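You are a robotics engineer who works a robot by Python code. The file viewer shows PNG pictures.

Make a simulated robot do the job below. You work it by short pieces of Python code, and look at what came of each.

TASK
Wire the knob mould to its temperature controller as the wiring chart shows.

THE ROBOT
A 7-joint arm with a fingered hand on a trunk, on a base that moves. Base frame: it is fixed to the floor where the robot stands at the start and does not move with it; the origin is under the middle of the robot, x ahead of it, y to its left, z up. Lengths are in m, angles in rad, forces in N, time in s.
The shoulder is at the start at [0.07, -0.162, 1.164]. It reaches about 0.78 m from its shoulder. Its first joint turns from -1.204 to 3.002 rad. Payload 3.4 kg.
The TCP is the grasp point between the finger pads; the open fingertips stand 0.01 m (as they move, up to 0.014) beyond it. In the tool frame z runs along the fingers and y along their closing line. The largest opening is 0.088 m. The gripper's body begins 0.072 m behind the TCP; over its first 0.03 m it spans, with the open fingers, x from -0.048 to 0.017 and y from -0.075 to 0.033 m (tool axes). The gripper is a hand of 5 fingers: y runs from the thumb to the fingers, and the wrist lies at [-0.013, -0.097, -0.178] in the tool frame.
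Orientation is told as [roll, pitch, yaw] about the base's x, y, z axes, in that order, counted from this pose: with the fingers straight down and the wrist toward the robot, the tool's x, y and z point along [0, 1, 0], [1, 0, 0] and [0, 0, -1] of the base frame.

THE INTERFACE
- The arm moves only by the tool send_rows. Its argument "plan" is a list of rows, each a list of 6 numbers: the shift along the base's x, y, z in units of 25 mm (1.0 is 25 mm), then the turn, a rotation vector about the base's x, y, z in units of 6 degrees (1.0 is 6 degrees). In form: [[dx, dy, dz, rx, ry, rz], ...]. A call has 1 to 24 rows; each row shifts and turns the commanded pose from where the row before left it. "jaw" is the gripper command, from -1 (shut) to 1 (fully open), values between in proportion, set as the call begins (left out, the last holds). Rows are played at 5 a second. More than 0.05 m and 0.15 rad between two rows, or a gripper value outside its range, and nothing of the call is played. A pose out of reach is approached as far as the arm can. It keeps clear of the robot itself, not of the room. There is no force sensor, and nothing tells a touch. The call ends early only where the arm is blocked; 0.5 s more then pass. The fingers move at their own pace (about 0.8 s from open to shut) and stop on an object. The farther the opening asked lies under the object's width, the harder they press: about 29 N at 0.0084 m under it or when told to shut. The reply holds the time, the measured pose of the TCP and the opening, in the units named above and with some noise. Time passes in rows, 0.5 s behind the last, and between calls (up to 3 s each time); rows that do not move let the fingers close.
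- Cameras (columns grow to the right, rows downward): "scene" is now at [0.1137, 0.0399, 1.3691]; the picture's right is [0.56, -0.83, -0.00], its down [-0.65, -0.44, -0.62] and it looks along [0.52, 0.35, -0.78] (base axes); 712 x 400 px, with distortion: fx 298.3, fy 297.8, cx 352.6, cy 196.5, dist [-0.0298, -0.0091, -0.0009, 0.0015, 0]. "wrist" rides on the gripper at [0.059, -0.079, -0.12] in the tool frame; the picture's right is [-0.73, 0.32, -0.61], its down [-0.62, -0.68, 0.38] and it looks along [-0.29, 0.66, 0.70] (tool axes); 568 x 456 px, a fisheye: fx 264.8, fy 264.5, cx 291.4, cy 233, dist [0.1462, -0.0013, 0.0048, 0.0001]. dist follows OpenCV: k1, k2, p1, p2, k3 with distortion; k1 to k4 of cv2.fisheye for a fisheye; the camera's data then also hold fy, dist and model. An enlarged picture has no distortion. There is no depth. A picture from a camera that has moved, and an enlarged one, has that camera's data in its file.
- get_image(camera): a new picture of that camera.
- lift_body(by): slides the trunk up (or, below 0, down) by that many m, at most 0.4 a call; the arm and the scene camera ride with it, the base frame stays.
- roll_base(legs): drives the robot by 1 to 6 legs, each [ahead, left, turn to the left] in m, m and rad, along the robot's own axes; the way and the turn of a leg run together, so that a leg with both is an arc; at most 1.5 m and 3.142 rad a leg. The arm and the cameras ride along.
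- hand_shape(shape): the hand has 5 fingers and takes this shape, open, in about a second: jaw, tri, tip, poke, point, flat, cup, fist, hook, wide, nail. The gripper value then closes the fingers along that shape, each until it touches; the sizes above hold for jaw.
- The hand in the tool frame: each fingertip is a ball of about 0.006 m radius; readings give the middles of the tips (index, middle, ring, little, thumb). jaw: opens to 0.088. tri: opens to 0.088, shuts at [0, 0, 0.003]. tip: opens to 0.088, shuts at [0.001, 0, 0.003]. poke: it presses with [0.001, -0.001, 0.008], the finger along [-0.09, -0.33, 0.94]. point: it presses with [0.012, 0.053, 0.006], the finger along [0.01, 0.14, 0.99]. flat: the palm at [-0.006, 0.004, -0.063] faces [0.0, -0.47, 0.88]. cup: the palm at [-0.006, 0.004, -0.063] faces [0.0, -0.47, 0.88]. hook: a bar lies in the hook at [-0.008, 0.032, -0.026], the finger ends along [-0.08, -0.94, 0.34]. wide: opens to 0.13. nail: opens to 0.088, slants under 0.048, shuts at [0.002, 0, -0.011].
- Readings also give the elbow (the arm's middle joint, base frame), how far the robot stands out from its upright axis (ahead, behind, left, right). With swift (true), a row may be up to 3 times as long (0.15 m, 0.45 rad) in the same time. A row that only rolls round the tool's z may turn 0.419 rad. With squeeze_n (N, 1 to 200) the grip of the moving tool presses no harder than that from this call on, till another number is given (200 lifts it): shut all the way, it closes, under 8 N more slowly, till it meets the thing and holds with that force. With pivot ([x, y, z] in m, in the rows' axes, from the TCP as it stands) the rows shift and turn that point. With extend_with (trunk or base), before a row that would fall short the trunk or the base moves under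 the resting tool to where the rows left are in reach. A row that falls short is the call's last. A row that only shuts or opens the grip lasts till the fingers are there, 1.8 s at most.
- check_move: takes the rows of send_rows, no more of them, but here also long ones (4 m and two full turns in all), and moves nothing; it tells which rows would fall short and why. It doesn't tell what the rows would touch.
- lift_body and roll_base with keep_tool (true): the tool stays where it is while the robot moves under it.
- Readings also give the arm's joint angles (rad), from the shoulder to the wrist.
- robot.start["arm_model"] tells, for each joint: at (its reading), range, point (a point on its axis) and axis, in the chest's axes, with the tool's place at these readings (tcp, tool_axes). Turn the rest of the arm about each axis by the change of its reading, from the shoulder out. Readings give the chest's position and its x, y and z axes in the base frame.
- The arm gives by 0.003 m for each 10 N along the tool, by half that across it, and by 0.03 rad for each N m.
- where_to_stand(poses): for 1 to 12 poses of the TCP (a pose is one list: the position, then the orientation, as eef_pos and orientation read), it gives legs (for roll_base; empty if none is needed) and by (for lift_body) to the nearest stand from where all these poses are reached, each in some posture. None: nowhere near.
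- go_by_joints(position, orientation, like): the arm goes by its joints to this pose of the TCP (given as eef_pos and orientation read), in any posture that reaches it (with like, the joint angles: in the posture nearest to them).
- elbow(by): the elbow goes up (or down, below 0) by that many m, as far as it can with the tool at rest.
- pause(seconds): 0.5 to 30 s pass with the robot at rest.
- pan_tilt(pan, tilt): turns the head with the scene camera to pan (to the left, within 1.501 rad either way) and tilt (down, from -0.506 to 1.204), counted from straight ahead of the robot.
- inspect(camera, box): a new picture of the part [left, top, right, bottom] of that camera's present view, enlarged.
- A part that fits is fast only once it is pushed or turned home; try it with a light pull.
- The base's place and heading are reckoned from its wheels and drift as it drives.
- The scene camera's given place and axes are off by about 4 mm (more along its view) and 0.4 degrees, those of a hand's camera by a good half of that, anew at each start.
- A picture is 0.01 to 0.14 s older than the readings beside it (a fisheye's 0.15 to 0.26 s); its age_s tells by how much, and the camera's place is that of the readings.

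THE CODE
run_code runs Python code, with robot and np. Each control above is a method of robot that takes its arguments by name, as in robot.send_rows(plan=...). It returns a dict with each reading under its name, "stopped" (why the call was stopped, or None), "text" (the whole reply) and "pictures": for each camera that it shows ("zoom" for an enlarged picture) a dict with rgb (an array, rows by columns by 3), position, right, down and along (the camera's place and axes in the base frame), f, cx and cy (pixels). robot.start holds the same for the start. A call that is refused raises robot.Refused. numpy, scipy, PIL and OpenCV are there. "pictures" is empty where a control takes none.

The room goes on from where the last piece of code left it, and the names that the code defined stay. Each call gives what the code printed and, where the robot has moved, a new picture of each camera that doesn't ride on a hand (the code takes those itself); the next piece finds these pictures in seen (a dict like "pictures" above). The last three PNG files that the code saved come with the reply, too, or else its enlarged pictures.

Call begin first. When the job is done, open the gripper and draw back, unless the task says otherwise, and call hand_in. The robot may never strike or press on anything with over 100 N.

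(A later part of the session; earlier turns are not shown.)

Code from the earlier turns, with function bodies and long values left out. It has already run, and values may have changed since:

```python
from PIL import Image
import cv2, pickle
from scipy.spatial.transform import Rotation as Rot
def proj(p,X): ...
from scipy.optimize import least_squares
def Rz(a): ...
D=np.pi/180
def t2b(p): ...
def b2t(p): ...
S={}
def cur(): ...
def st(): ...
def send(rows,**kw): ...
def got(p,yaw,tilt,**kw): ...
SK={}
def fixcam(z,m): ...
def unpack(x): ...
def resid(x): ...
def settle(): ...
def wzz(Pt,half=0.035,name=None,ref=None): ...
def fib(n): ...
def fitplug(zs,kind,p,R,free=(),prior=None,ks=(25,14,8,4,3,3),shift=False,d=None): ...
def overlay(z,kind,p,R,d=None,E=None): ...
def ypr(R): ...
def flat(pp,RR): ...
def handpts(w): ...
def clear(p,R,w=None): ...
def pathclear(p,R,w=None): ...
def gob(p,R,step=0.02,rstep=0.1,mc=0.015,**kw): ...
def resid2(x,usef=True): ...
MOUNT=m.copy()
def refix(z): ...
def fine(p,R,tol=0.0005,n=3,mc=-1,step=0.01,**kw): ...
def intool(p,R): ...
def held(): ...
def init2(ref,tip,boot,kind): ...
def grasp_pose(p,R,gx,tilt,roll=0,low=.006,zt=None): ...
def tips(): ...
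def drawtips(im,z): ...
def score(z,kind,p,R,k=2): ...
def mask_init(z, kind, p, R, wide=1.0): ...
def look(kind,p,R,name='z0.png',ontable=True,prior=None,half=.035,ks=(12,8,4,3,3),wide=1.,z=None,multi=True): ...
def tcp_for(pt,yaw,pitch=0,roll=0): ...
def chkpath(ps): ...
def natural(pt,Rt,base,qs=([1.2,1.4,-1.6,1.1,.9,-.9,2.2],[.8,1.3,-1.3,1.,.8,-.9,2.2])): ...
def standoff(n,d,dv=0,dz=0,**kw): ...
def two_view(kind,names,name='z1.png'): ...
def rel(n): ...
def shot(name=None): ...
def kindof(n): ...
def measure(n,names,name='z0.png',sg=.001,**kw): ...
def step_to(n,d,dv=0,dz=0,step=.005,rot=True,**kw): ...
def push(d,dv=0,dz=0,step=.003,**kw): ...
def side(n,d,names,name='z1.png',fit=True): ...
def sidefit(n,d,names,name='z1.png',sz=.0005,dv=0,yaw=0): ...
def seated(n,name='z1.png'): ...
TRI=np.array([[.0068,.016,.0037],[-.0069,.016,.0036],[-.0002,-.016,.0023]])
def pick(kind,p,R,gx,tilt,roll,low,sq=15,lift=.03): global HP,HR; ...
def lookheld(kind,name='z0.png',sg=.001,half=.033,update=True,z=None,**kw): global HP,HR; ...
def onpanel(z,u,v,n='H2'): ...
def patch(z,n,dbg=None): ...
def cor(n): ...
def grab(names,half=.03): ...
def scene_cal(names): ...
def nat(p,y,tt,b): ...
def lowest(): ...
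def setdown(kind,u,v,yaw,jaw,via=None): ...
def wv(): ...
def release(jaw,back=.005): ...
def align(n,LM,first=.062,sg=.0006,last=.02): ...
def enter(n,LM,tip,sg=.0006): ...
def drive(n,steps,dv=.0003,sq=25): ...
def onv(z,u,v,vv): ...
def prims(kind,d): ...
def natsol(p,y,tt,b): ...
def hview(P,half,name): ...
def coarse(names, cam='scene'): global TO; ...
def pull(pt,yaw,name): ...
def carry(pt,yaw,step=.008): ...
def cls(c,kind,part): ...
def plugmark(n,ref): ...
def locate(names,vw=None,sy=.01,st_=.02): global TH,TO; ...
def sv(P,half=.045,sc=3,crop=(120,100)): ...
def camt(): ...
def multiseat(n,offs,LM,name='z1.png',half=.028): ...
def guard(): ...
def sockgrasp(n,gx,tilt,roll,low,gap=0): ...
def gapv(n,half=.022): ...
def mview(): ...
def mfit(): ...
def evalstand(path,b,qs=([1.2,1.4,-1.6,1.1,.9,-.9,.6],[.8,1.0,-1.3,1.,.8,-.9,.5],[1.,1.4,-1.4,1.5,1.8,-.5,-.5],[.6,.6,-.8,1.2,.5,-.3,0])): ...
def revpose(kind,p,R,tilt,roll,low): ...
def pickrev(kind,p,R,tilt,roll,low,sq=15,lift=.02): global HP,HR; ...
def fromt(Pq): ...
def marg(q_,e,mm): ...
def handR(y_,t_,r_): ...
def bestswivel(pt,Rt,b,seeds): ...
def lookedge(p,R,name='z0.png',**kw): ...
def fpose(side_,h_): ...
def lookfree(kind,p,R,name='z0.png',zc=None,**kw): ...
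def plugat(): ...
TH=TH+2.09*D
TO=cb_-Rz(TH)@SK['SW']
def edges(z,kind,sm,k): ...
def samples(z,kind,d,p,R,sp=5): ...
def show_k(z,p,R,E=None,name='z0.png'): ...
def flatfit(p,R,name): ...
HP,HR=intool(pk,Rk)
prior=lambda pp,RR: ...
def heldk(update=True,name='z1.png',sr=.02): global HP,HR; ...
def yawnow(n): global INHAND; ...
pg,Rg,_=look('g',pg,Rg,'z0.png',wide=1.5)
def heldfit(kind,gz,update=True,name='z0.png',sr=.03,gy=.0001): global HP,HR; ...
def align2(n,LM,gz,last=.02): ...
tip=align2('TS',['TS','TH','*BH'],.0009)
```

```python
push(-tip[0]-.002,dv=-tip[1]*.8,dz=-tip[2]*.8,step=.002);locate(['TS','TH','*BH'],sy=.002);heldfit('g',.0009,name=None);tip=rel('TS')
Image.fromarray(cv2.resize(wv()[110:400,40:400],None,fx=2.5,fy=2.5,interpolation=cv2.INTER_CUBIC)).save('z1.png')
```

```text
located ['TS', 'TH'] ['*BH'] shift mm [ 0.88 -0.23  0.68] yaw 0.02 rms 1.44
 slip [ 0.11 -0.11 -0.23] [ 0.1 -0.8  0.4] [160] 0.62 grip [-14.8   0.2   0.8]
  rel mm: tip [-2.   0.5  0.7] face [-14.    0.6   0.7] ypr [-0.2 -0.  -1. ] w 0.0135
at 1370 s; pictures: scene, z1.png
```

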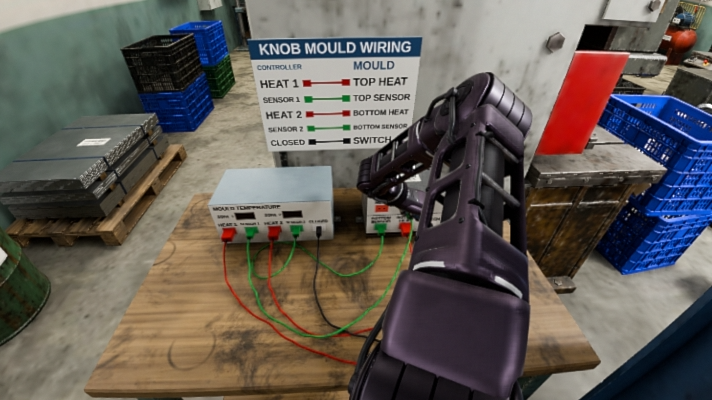

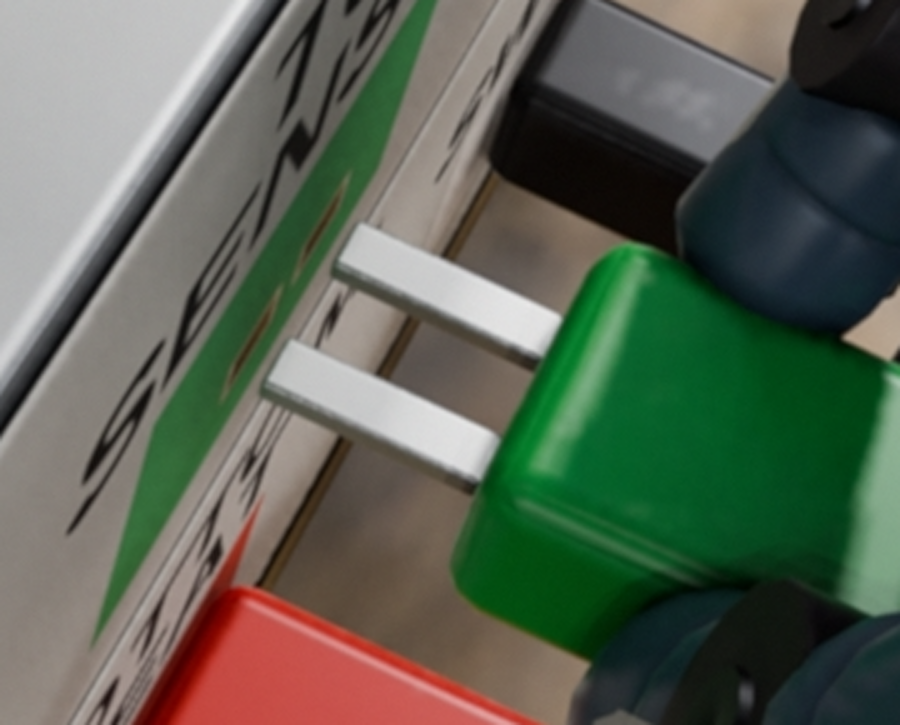

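```python
push(.001,dv=-.0005,dz=-.0003,step=.001);a=wv();push(.0045,step=.0013);b=wv()
Image.fromarray(np.hstack([a,b])).save('z1.png');print(np.array(S['fingertips'])[[0,1,4]].ravel())
```

```text
[ 0.0069  0.012   0.0025 -0.008   0.0125  0.0017  0.0001 -0.0129  0.0038]
at 1373 s; pictures: scene, z1.png
```

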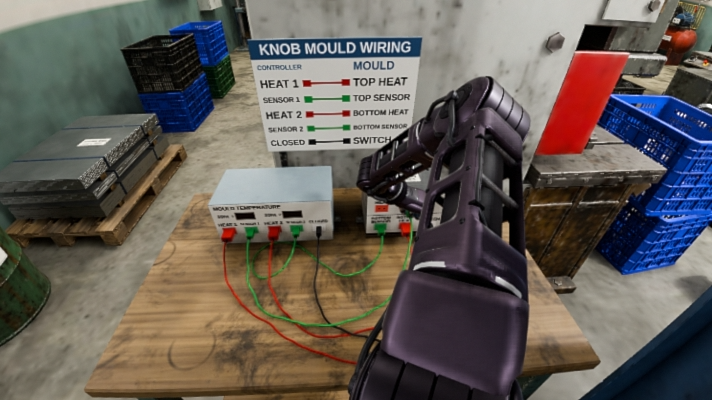

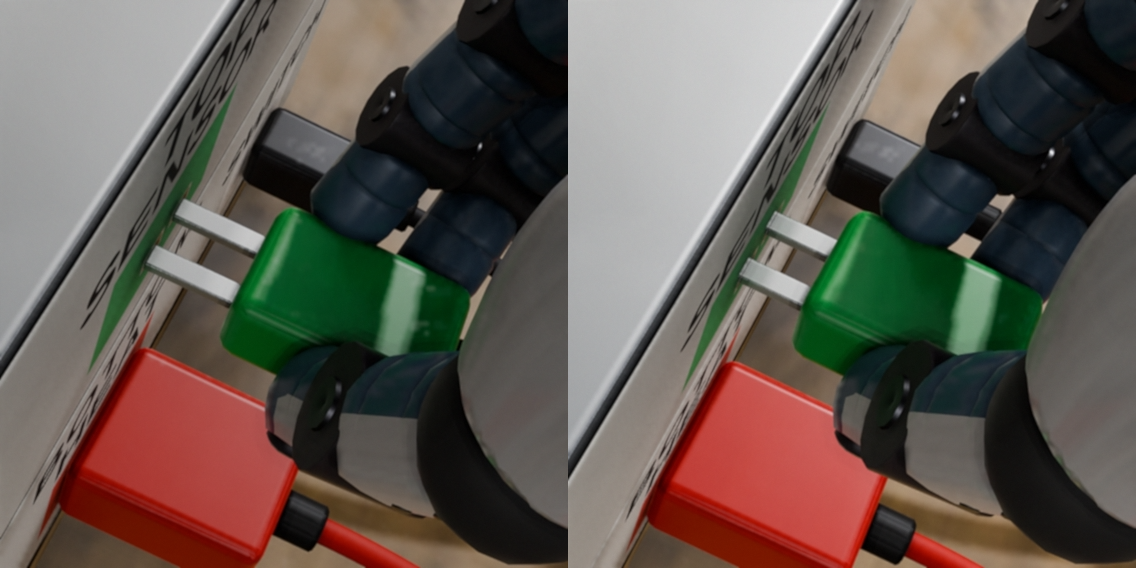

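```python
drive('TS',[.004,.004,.004],dv=.0001);print(np.array(S['fingertips'])[[0,1,4]].ravel())
```

```text
rel mm: tip [ 4.3 -2.4 -0.3] face [-7.7 -2.4 -0.2] ypr [-0.3  0.3 -1.1] w 0.0104
  rel mm: tip [ 6.  -0.5  1.3] face [-6.  -0.5  1.4] ypr [-0.3  0.3 -1.1] w 0.0115
  rel mm: tip [ 9.4  0.6 -1.4] face [-2.6  0.7 -1.3] ypr [-0.3  0.4 -1.1] w 0.0116
[ 0.0053  0.0121  0.0032 -0.0086  0.0119  0.0028 -0.0025 -0.012   0.002 ]
at 1379 s; pictures: scene, z0.png
```

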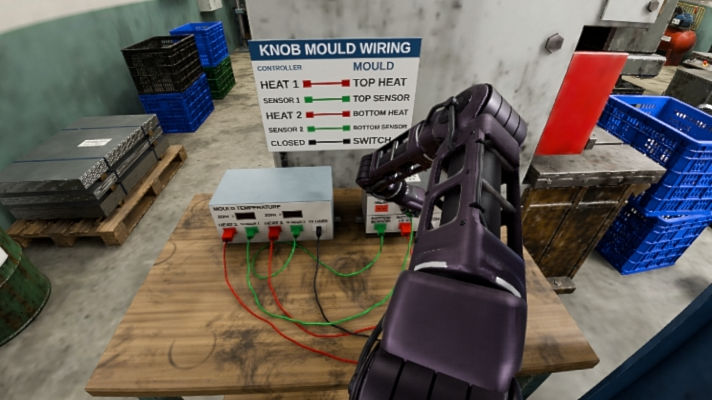

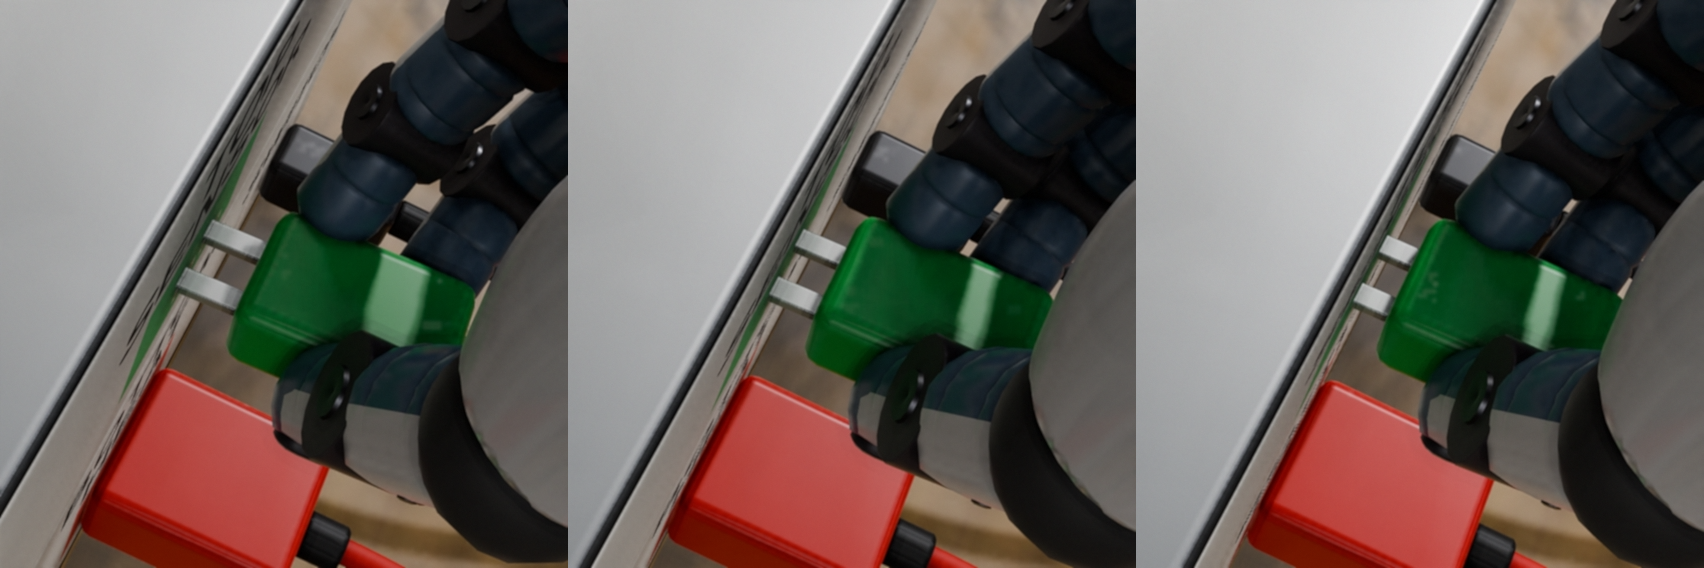

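```python
ims=[]
for d_,dv_ in ((.002,.001),(.003,.0003),(.0025,0)):
    push(d_,dv=dv_,step=.001);ims.append(wv());print(np.array(S['fingertips'])[[0,1,4]].ravel())
Image.fromarray(np.hstack(ims)).save('z0.png');shot();rel('TS')
```

```text
[ 0.0053  0.0121  0.0032 -0.0086  0.0119  0.0028 -0.0025 -0.012   0.002 ]
[ 0.0053  0.0121  0.0032 -0.0086  0.0119  0.0028 -0.0006 -0.0118  0.002 ]
[ 0.006   0.0118  0.0036 -0.0083  0.0132  0.0038 -0.0035 -0.0113  0.0022]
  rel mm: tip [15.7  0.7 -0.5] face [ 3.7  0.7 -0.4] ypr [-0.3  0.4 -1.3] w 0.0111
at 1383 s; pictures: scene, z0.png
```

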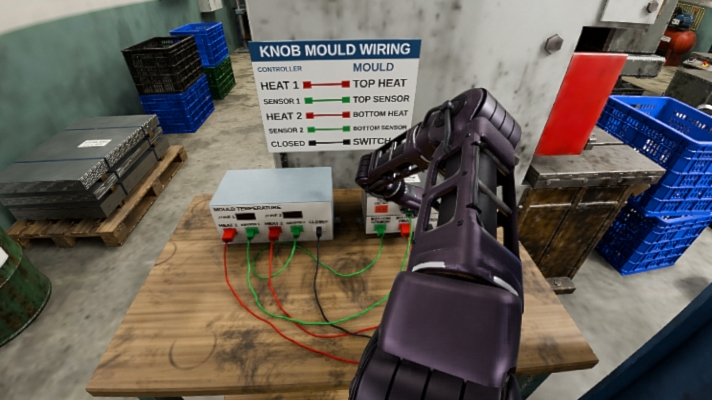

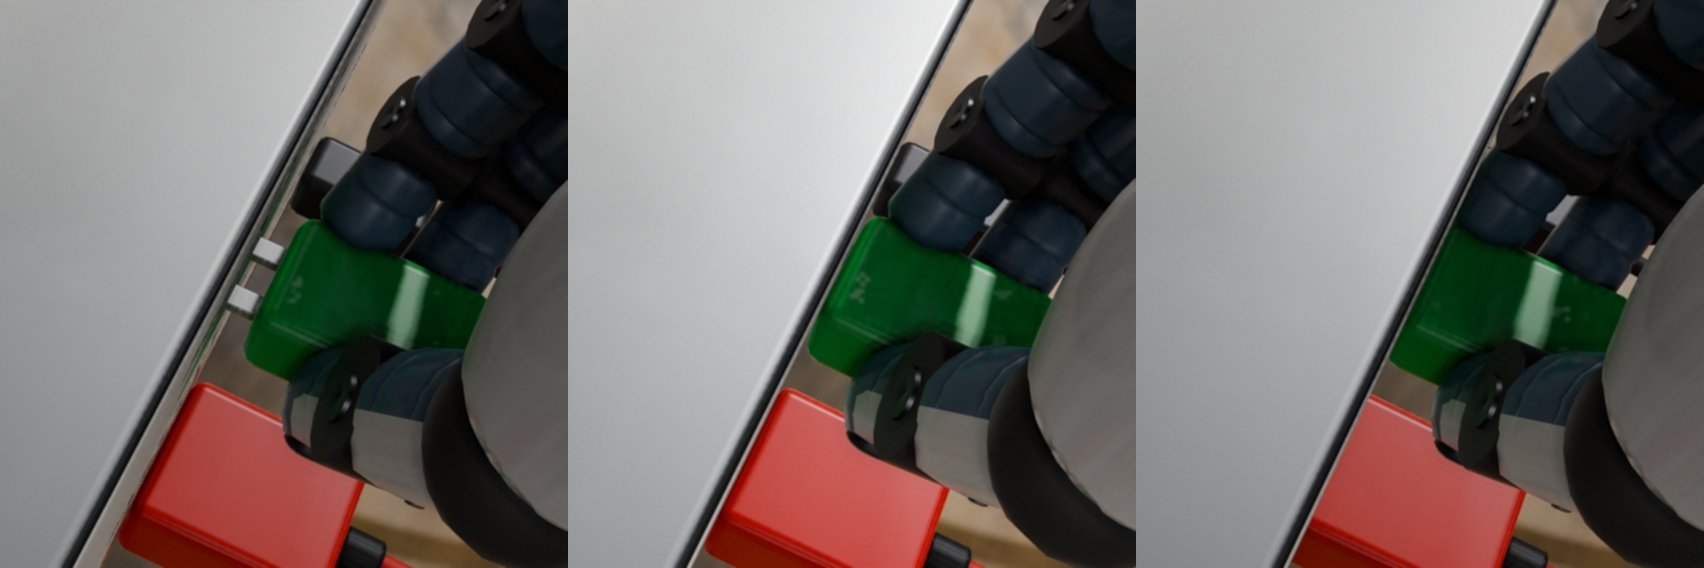

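```python
def release2(jaw,back=.003):
    push(-back,step=.0015);send([[0]*6]*2,jaw=-1,squeeze_n=7);send([[0]*6]*2,jaw=-1,squeeze_n=3);send([[0]*6]*3,jaw=jaw);settle();a=wv()
    push(-.012,dz=.022,step=.005);push(-.055,dz=.018,step=.012);st();return a
Image.fromarray(release2(-.3)).save('z0.png');locate(['TH','*BH','*BS'],sy=.004);seated('TS')
```

```text
tcp(t) [ 0.8019 -0.4722  1.0034] yaw -0.8 tilt 19.7 roll 2.5 w 0.0294 q [-0.082, 2.126, -0.852, 1.848, -1.789, 1.127, -0.131] elbow [ 0.59 -0.47  1.37] stopped None
located ['TH'] ['*BH', '*BS'] shift mm [-0.56 -0.25 -2.33] yaw 0.13 rms 1.33
TS face [-0.    0.06 -0.08] [-0.7  1.2  0.2] [109] 0.68 [ 0.16  0.15  0.33 33.19 27.55 13.62]
at 1393 s; pictures: scene, z0.png, z1.png
```

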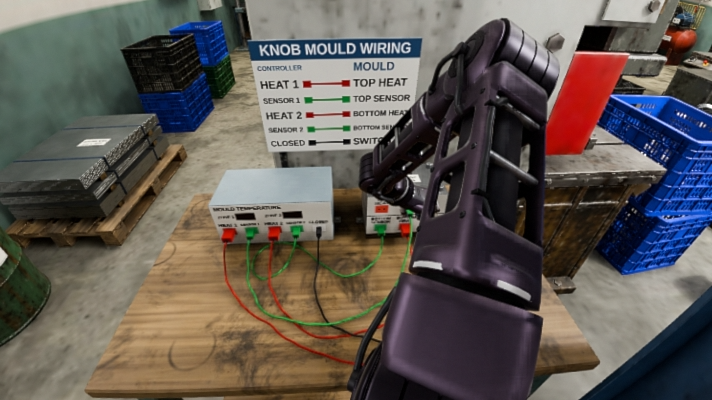

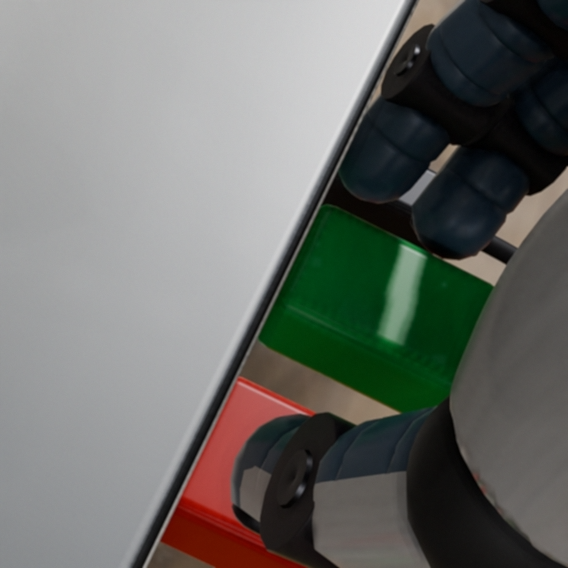

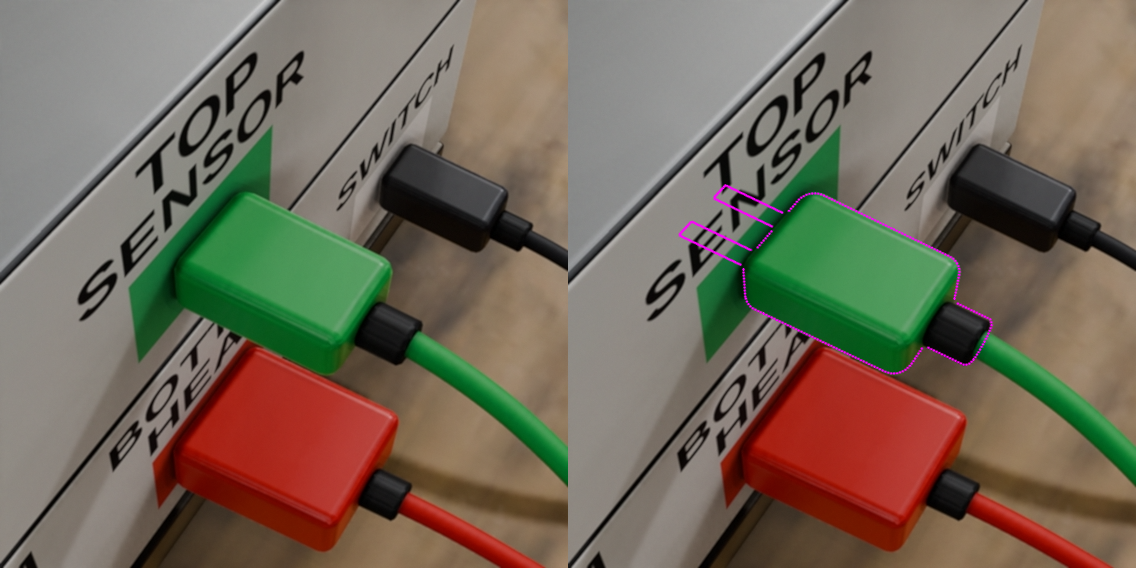

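```python
TRI[:,1]=[.016,.016,-.016]
ps=[(t2b([.72,-.49,1.01]),Rz(TH)@handR(-15,20,3)),(t2b([.63,-.53,.98]),Rz(TH)@handR(-55,20,3)),(t2b([.565,-.55,.93]),Rz(TH)@handR(-88,23,3)),(t2b([.56,-.565,.864]),Rz(TH)@handR(-88,23,3))]
if chkpath(ps):
    for x in ps[:3]: gob(*x,jaw=0.)
    settle();st();shot('z0.png')
```

```text
every row is in reach

tcp(t) [ 0.565  -0.5488  0.9311] yaw -88.1 tilt 22.9 roll 3.1 w 0.0408 q [-0.023, 2.035, -1.318, 1.96, -0.958, 1.007, 0.648] elbow [ 0.6  -0.49  1.34] stopped None
at 1398 s; pictures: scene, z0.png
```

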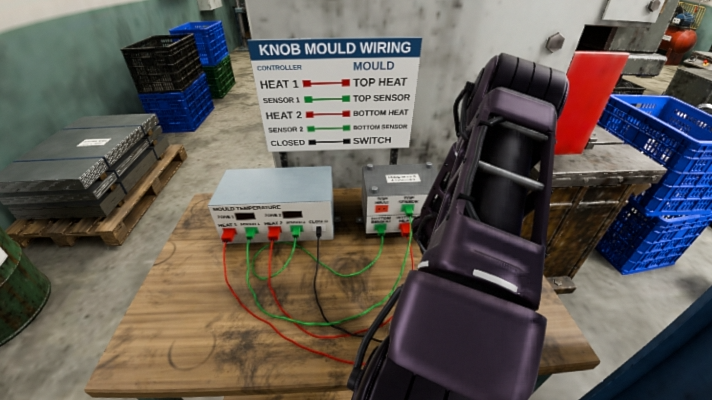

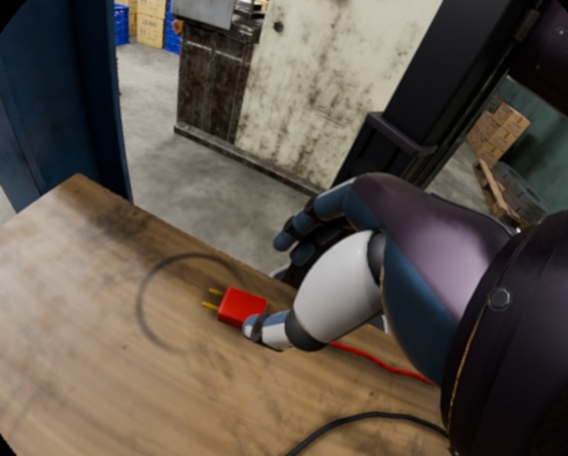

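```python
ref=fixcam(shot(),MOUNT);pr_,Rr_=init2(ref,(205,297),(274,313),'r');pr_,Rr_,_=look('r',pr_,Rr_,'z0.png',half=.045,wide=1.5)
pick('r',pr_,Rr_,.018,25,2.5,.0066,sq=18,lift=.035)
```

```text
len 0.05762421448190315 [ 0.5607 -0.5935  0.8619] [-74.3   0.    0. ]
plug [ 0.5584 -0.5791  0.8621] [-81.9   0.1  -1.3] [172] 0.69 [ 0.19  0.18  0.53 14.71 16.96  7.67]
tip heights [12.3  6.6  9.2]
plug [ 0.5599 -0.5811  0.8604] [-82.    0.3  -0.7] [200] 0.69 [ 0.14  0.13  0.32 10.07 12.34  6.35]
tip heights [12.3  6.6  9.2]
tcp(t) [ 0.5565 -0.5622  0.8659] yaw -81.7 tilt 25.3 roll 2.3 w 0.0408 q [-0.126, 1.829, -1.264, 1.901, -1.208, 0.929, 0.815] elbow [ 0.61 -0.5   1.28] stopped None
0.0164 [ 0.0076  0.0141  0.0036 -0.008   0.0156  0.003  -0.0015 -0.0175  0.0026]
plug [ 0.5614 -0.5807  0.8624] [-75.6   0.3  -2.2] [188] 0.61 [ 0.15  0.17  0.36  9.71 12.03  6.62]
grip in plug [-18.8  -0.1   0.4]
plug [ 0.5605 -0.583   0.8959] [-80.7   1.   -0.4] [187] 0.6 [ 0.17  0.21  0.42  9.22 12.44  6.36]
 slip mm [0.39 1.7  0.68] deg(plug axes) [ 1.7  0.8 -5. ] grip in plug [-18.2  -0.2   1.2]
0.0166
at 1406 s; pictures: scene, z0.png, z1.png, z2.png
```

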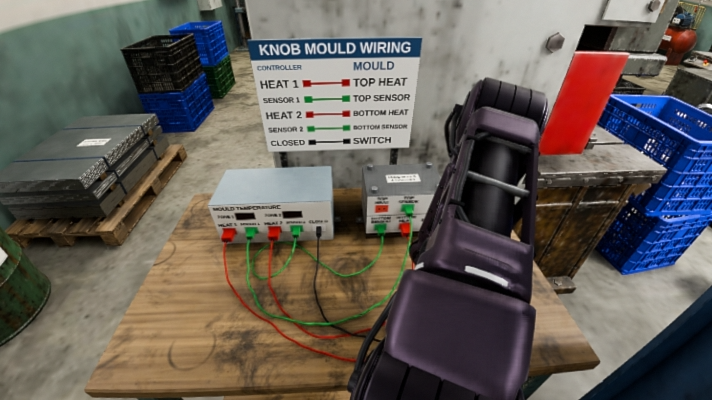

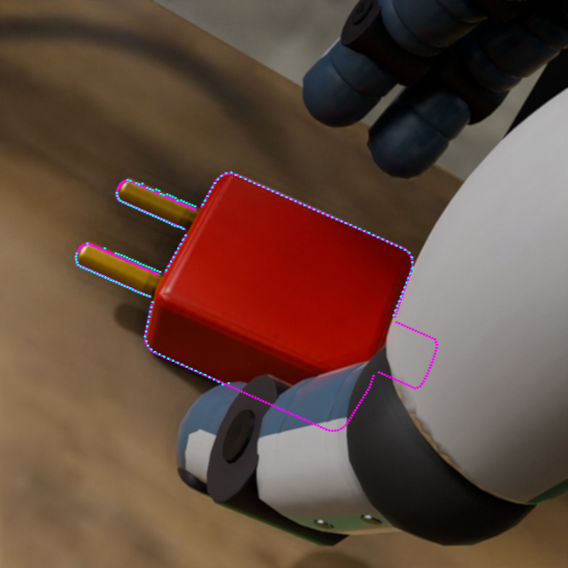

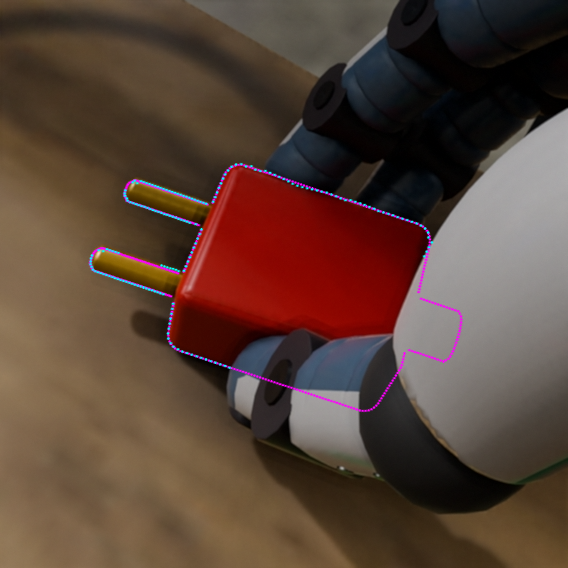

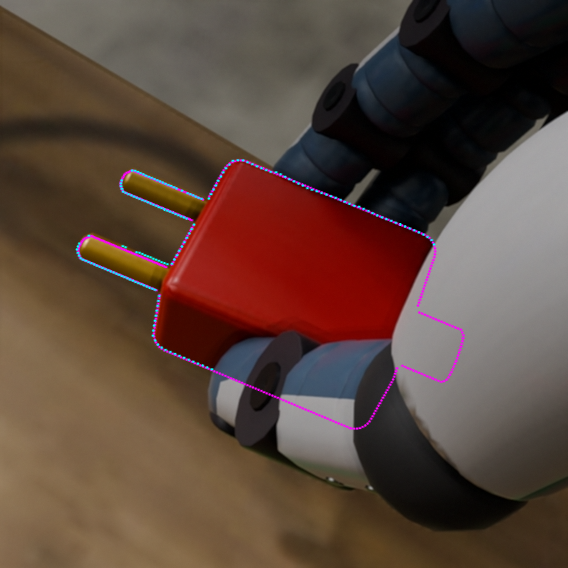

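```python
for pt,yw in (([.585,-.55,.97],-60),([.66,-.44,.98],-25),([.785,-.407,.963],0)):
    if not carry(pt,yw): break
    heldfit('r',.0011,name='z1.png')
shot('z0.png');locate(['TH','*TS','*BH'],sy=.01);chkpath([standoff('TH',-.008)]);print(clear(*standoff('TH',-.005)))
```

```text
every row is in reach

tcp(t) [ 0.5751 -0.5309  0.9731] yaw -61.2 tilt 26.2 roll 1.8 w 0.0151 q [-0.124, 2.185, -1.117, 2.264, -1.372, 1.026, 0.815] elbow [ 0.59 -0.46  1.38] stopped None
 slip [-0.87 -0.89  0.02] [-2.  -0.3  2.5] [177] 0.46 grip [-18.1   0.1   1. ]
every row is in reach

tcp(t) [ 0.6423 -0.4316  0.9832] yaw -28.1 tilt 25.9 roll -0.6 w 0.0157 q [-0.382, 2.236, -0.616, 2.334, -1.613, 1.154, 0.794] elbow [ 0.61 -0.4   1.38] stopped None
 slip [ 0.74  0.1  -0.35] [ 0.7 -0.6 -0.5] [194] 0.5 grip [-17.8  -0.1   1.1]
every row is in reach

tcp(t) [ 0.7648 -0.4098  0.9666] yaw -3.3 tilt 25.1 roll 0.9 w 0.0157 q [-0.508, 2.183, -0.546, 2.009, -1.84, 1.08, 0.347] elbow [ 0.62 -0.4   1.36] stopped None
 slip [ 0.07  0.05 -0.02] [-0.  -0.2 -0.2] [228] 0.49 grip [-17.9  -0.    1.1]
located ['TH'] ['*TS', '*BH'] shift mm [-0.08  0.88  1.23] yaw -0.09 rms 0.46
every row is in reach

{'ctl': (0.0804, 9), 'mould': (0.005, 1), 'table': (0.1028, 1), 'chart': (0.1842, 37), 'wall': (0.2742, 37), 'pillar': (0.4397, 15), 'post': (0.2742, 37)}
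at 1418 s; pictures: scene, z1.png, z0.png
```

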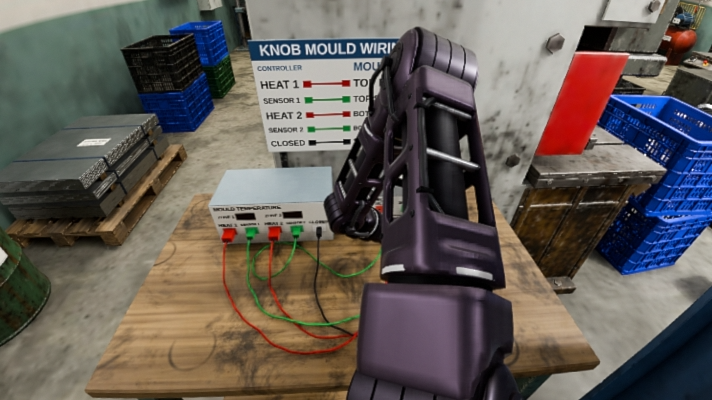

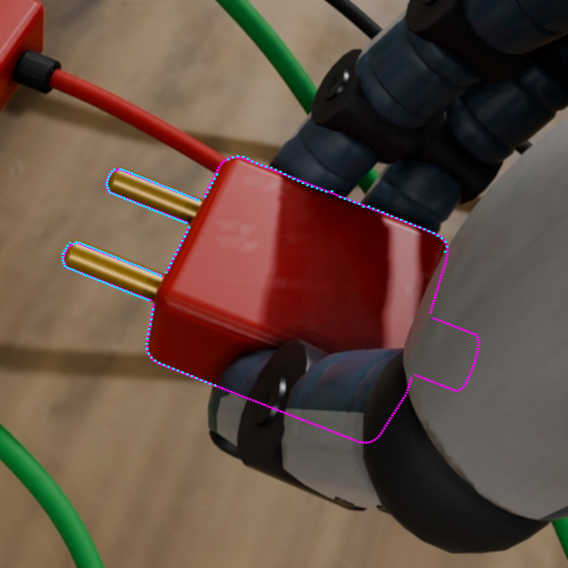

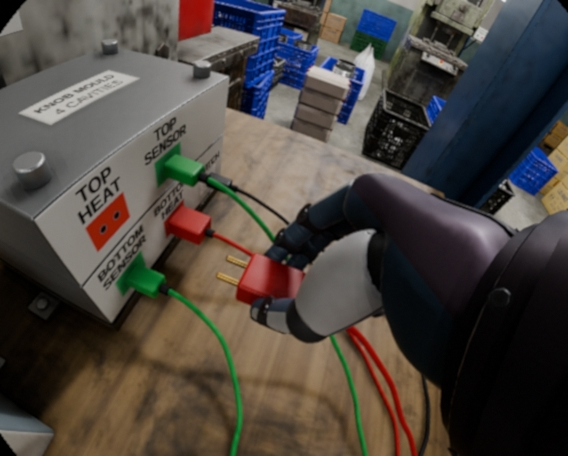

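```python
LM=['TH','*TS','*BH'];tip=align2('TH',LM,.0011,last=.022)
push(-tip[0]-.002,dv=-tip[1]*.8,dz=-tip[2]*.8,step=.002)
Image.fromarray(cv2.resize(wv()[110:400,40:400],None,fx=2.5,fy=2.5,interpolation=cv2.INTER_CUBIC)).save('z1.png')
locate(LM,sy=.002);heldfit('r',.0011,name=None,update=False);tip=rel('TH')
```

```text
located ['TH'] ['*TS', '*BH'] shift mm [-1.25  0.41 -0.19] yaw 0.07 rms 0.2
 slip [-0.26 -0.2  -0.05] [-0.2  0.1  0.6] [226] 0.53 grip [-17.6  -0.1   1.1]
  rel mm: tip [-47.6   1.5  -0. ] face [-61.6   1.3  -0.1] ypr [ 0.8 -0.2 -0. ] w 0.0157
located ['TH'] ['*TS', '*BH'] shift mm [ 0.49 -0.29 -0.58] yaw 0.13 rms 1.77
 slip [ 0.14 -0.05 -0.08] [ 0.  -0.7  0.4] [187] 0.57 grip [-17.7  -0.    1.2]
  rel mm: tip [-22.4  -0.5   0.3] face [-36.4  -0.5   0.1] ypr [ 0.1 -0.7 -0. ] w 0.0157
tcp(t) [ 0.8217 -0.4089  0.9637] yaw -3.8 tilt 25.4 roll 0.4 w 0.0157 q [-0.572, 2.122, -0.461, 1.751, -1.752, 1.07, 0.129] elbow [ 0.63 -0.4   1.34] stopped None
located ['TH'] ['*TS', '*BH'] shift mm [ 0.08 -1.51  0.57] yaw -0.0 rms 1.03
 slip [ 0.09 -0.18 -0.23] [ 0.3 -0.4  0.3] [184] 0.52 grip [-17.7  -0.1   1.1]
  rel mm: tip [-7.4  0.2  0.9] face [-21.4   0.1   0.7] ypr [ 0.3 -1.   0.4] w 0.0157
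no patches
 slip [-0.01 -0.01  0.01] [ 0.   0.1 -0.1] [191] 0.53 grip [-17.7  -0.1   1. ]
  rel mm: tip [-2.6  0.3 -0.8] face [-16.6   0.2  -1.1] ypr [ 0.3 -1.1  0.3] w 0.0157
at 1425 s; pictures: scene, z0.png, z1.png
```

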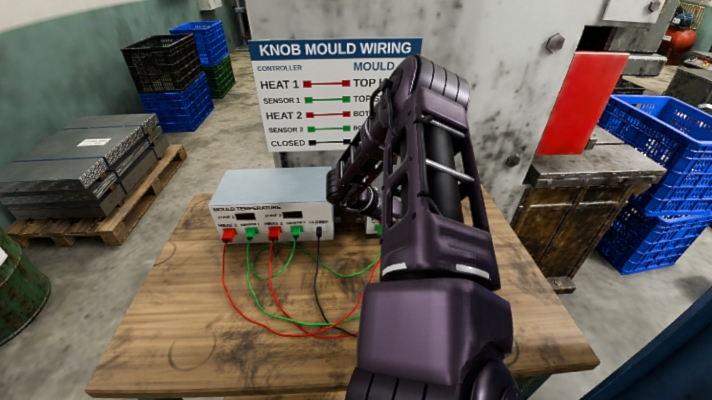

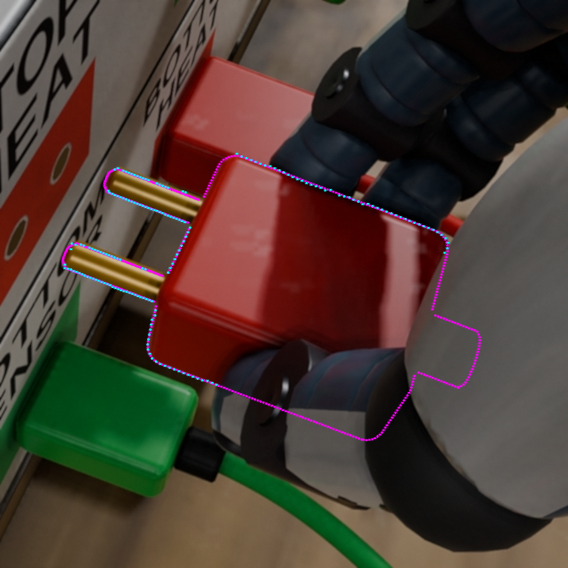

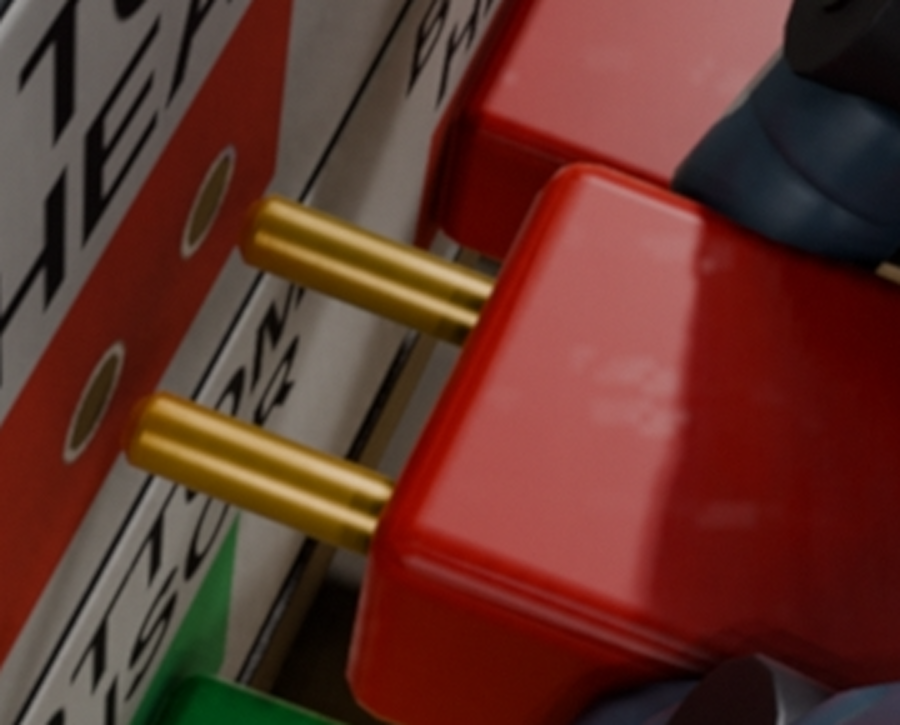

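```python
push(.002,dv=-.0003,step=.001);a=wv();push(.004,step=.0013);b=wv()
Image.fromarray(np.hstack([a,b])).save('z1.png');print(np.array(S['fingertips'])[[0,1,4]].ravel())
```

```text
[ 0.008   0.014   0.0039 -0.0069  0.0154  0.0024 -0.0015 -0.0181  0.0031]
at 1428 s; pictures: scene, z1.png
```

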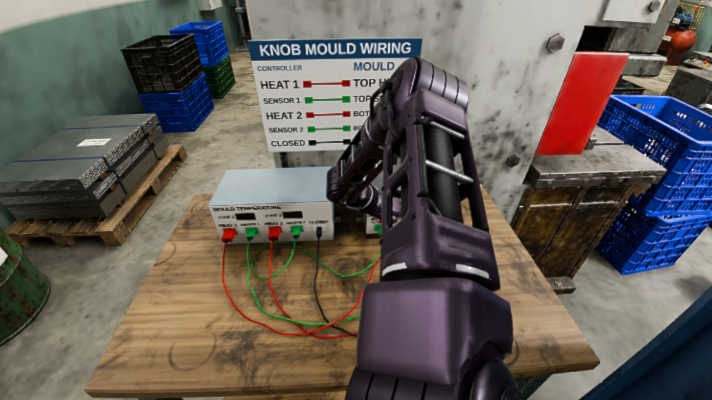

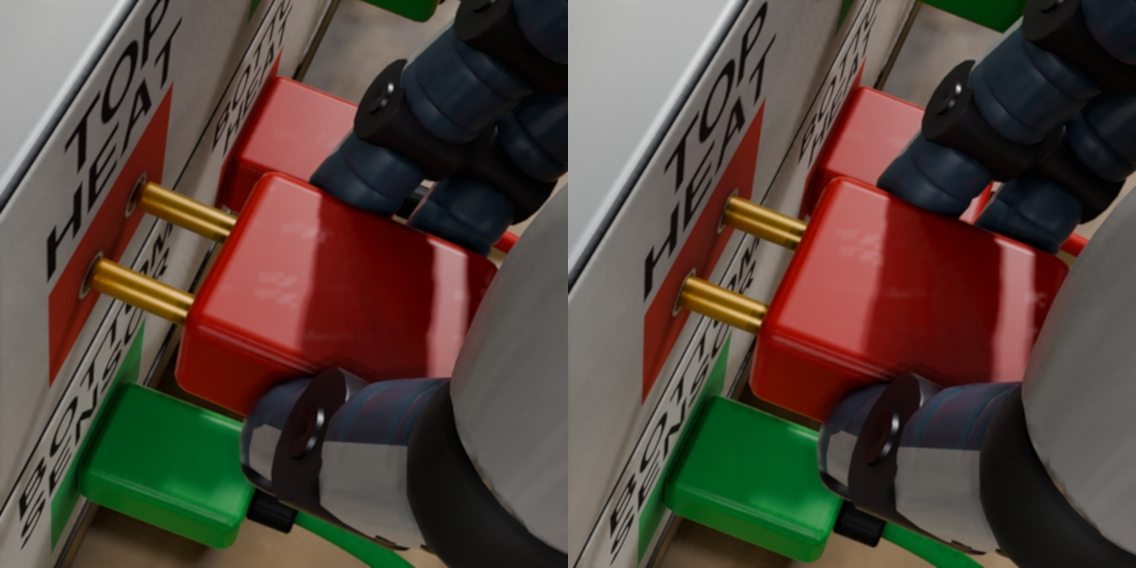

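```python
drive('TH',[.004,.005,.005],dv=.0003);print(np.array(S['fingertips'])[[0,1,4]].ravel())
```

```text
rel mm: tip [ 5.9  0.8 -0.1] face [-8.1  0.7 -0.4] ypr [ 0.2 -1.1  0.3] w 0.0149
  rel mm: tip [11.1  0.6  0.9] face [-2.9  0.6  0.6] ypr [ 0.1 -1.2  0.3] w 0.0148
  rel mm: tip [12.8  0.   1. ] face [-1.2 -0.   0.8] ypr [ 0.2 -0.7  0.3] w 0.0148
[ 0.0088  0.014   0.0041 -0.0087  0.015   0.0016 -0.0016 -0.0182  0.0023]
at 1434 s; pictures: scene, z0.png
```

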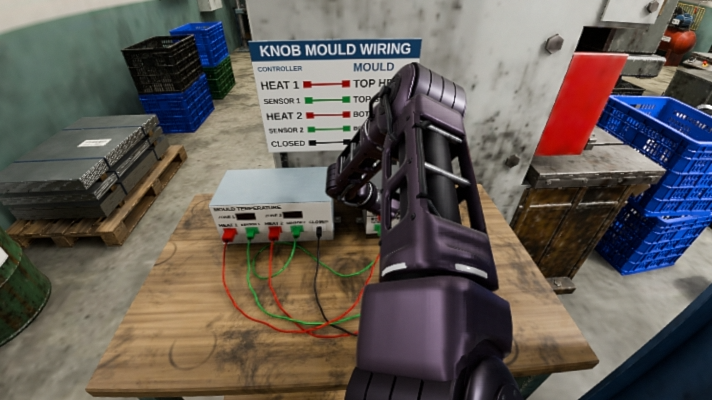

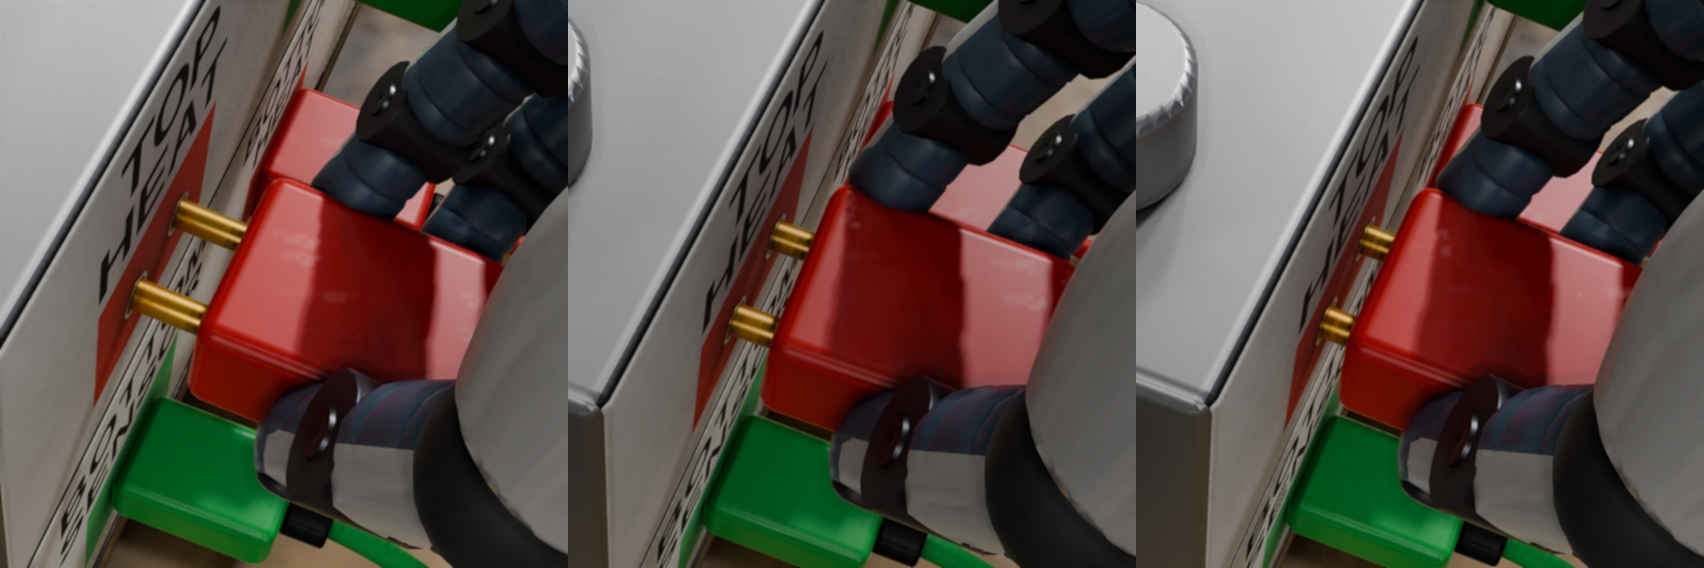

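```python
drive('TH',[.003,.003],dv=.0003);print(np.array(S['fingertips'])[[0,1,4]].ravel())
```

```text
rel mm: tip [14.9  1.4  0.1] face [ 0.9  1.4 -0.1] ypr [ 0.2 -0.7  0.3] w 0.0148
  rel mm: tip [17.3  0.1  0.5] face [3.3 0.1 0.4] ypr [ 0.2 -0.6  0.2] w 0.0147
[ 0.0095  0.0135  0.0038 -0.0087  0.015   0.0016 -0.0001 -0.0179  0.0026]
at 1437 s; pictures: scene, z0.png
```

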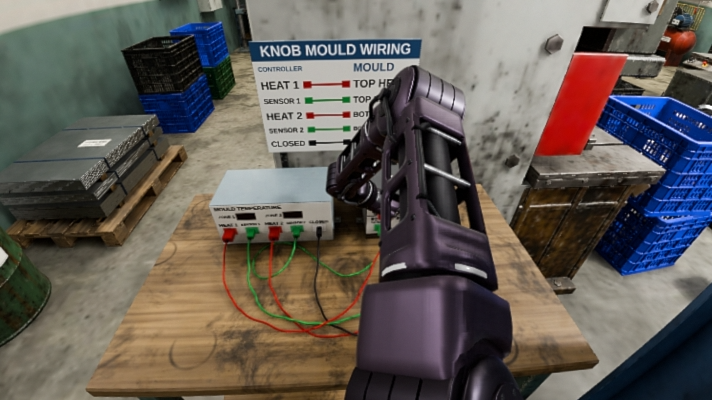

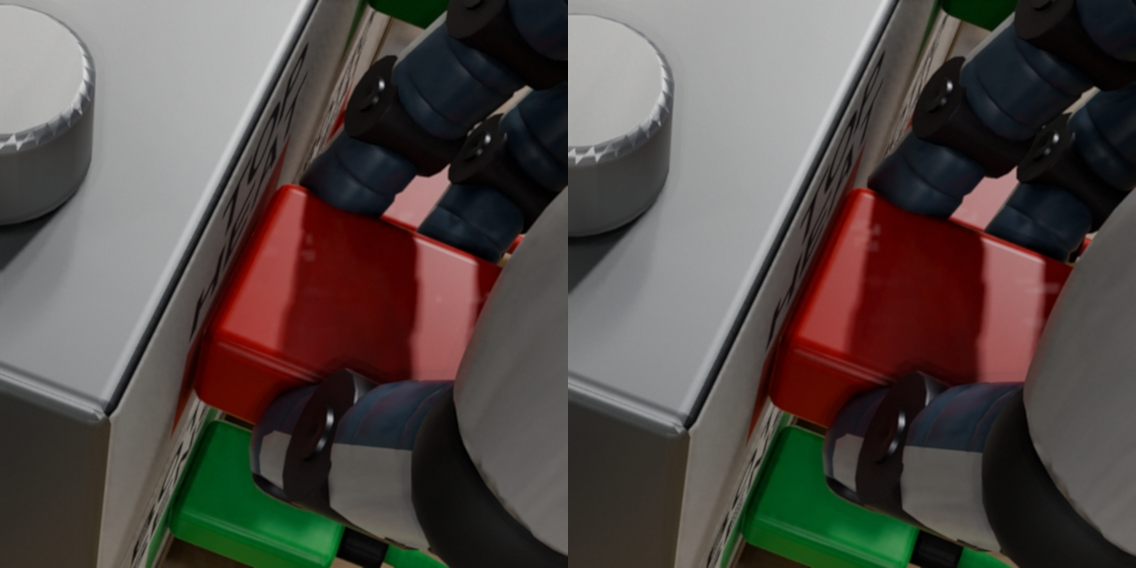

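```python
Image.fromarray(release2(-.1,back=.004)).save('z0.png')
def locate2(names,sy=.003):
    global TH,TO
    ref=shot();pm=[m for m in (plugmark(n,ref) for n in names) if m]
    c0=np.mean([X for _,_,X,_ in pm],0);cb=t2b(c0)
    def f(x):
        T=lambda X:(X-c0)@Rz(TH+x[3]).T+cb+x[:3]
        return np.r_[np.concatenate([((proj(z,T(X))-c)/z['f']/.0007).ravel() for n,z,X,c in pm]),x[3]/sy,x[:3]/.003]
    s=least_squares(f,np.zeros(4),x_scale=1e-3,loss='soft_l1',f_scale=2);x=s.x
    print('located',[m[0] for m in pm],(Rz(-TH)@x[:3]*1000).round(2),round(x[3]/D,2),np.sqrt((s.fun**2).mean()).round(2))
    TH=TH+x[3];TO=cb+x[:3]-Rz(TH)@c0
locate2(['TS','BS','BH','SW']);seated('TH');shot('z2.png');
```

```text
tcp(t) [ 0.7954 -0.4069  1.0026] yaw -3.9 tilt 25.1 roll 0.3 w 0.0388 q [-0.4, 2.238, -0.588, 1.911, -1.705, 1.075, 0.145] elbow [ 0.61 -0.4   1.38] stopped None
located ['TS', 'BS', 'BH', 'SW'] [0.22 1.49 0.98] -0.27 0.91
TH face [ 0.32 -0.36  0.03] [ 0.  -0.5 -1.7] [110] 0.54 [ 0.16  0.13  0.34 21.3  15.6   7.62]
at 1447 s; pictures: scene, z0.png, z1.png, z2.png
```

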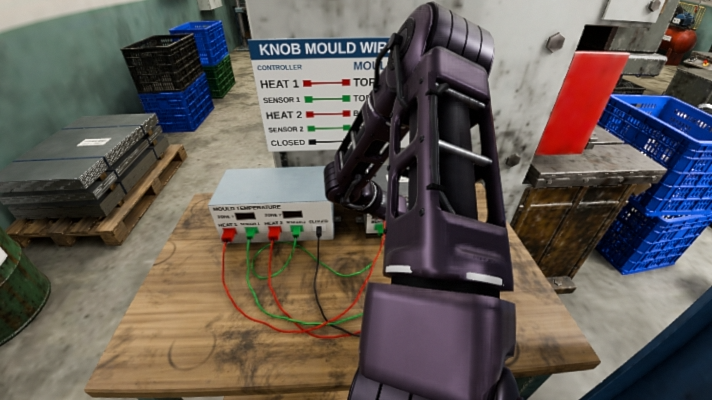

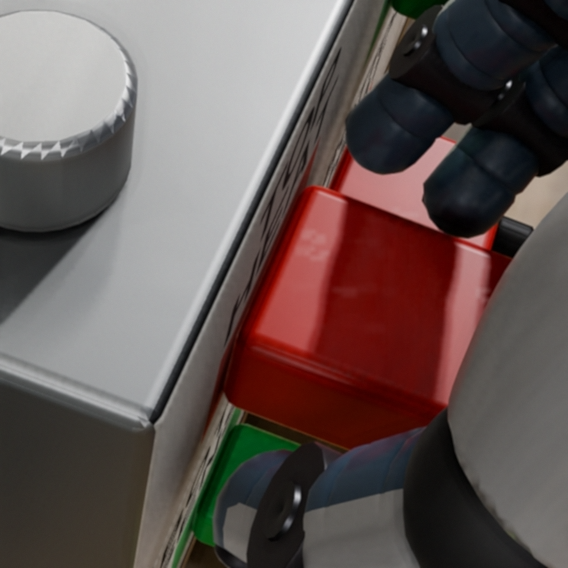

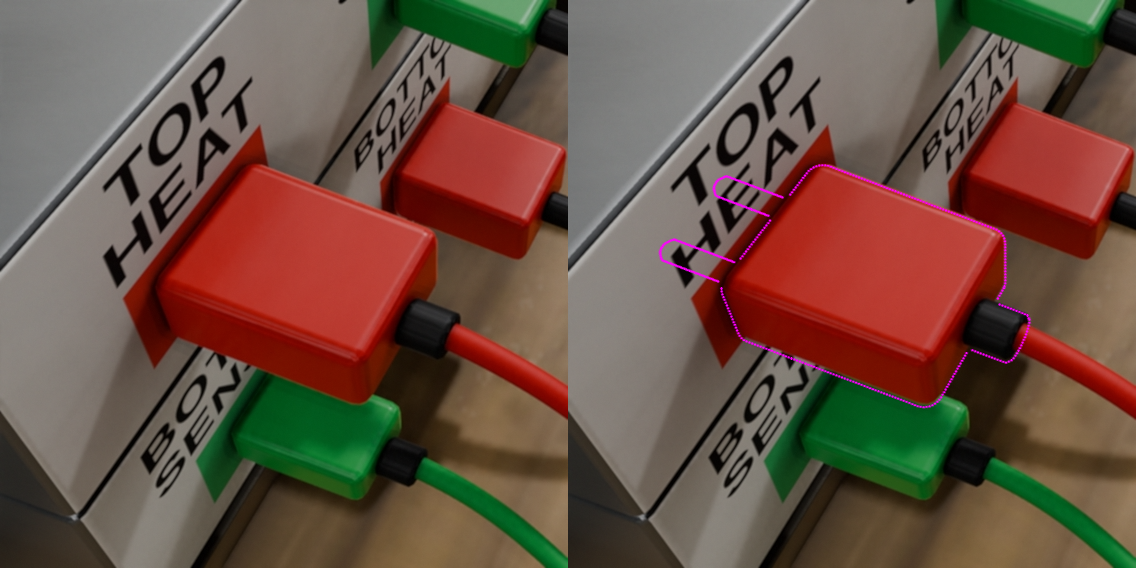

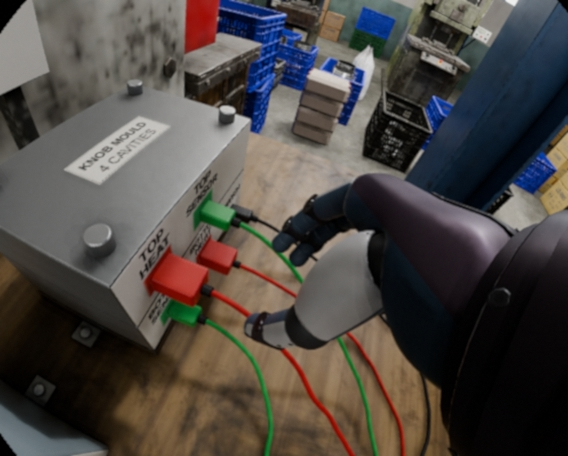

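```python
guard()
def graze(vh,names,zh=1.03):
    pp,RR=t2b([.853,vh,zh]),Rz(TH)@handR(0,20,0)
    gob(pp,RR,mc=.008,step=.012);settle();print('cam',camt());ref=shot()
    return [cv2.resize(wzz(SK[n]-[.006,0,0],.022,ref=ref)['rgb'],(380,380),interpolation=cv2.INTER_AREA) for n in names]
got(np.array([.80,-.39,1.03]),0,20,jaw=-.3)
ims=graze(-.385,['TH','BS','BH','TS'])+graze(-.59,['SW'])
Image.fromarray((255*(np.hstack(ims)/255.)**.7).astype(np.uint8)).save('z0.png');st()
```

```text
cam [ 0.8686 -0.3049  1.1601]
cam [ 0.867  -0.5104  1.1622]
tcp(t) [ 0.853  -0.5902  1.0295] yaw -0.0 tilt 20.2 roll 0.1 w 0.0313 q [-0.023, 2.162, -1.211, 1.513, -1.555, 0.73, -0.564] elbow [ 0.59 -0.48  1.37] stopped None
at 1454 s; pictures: scene, z0.png
```

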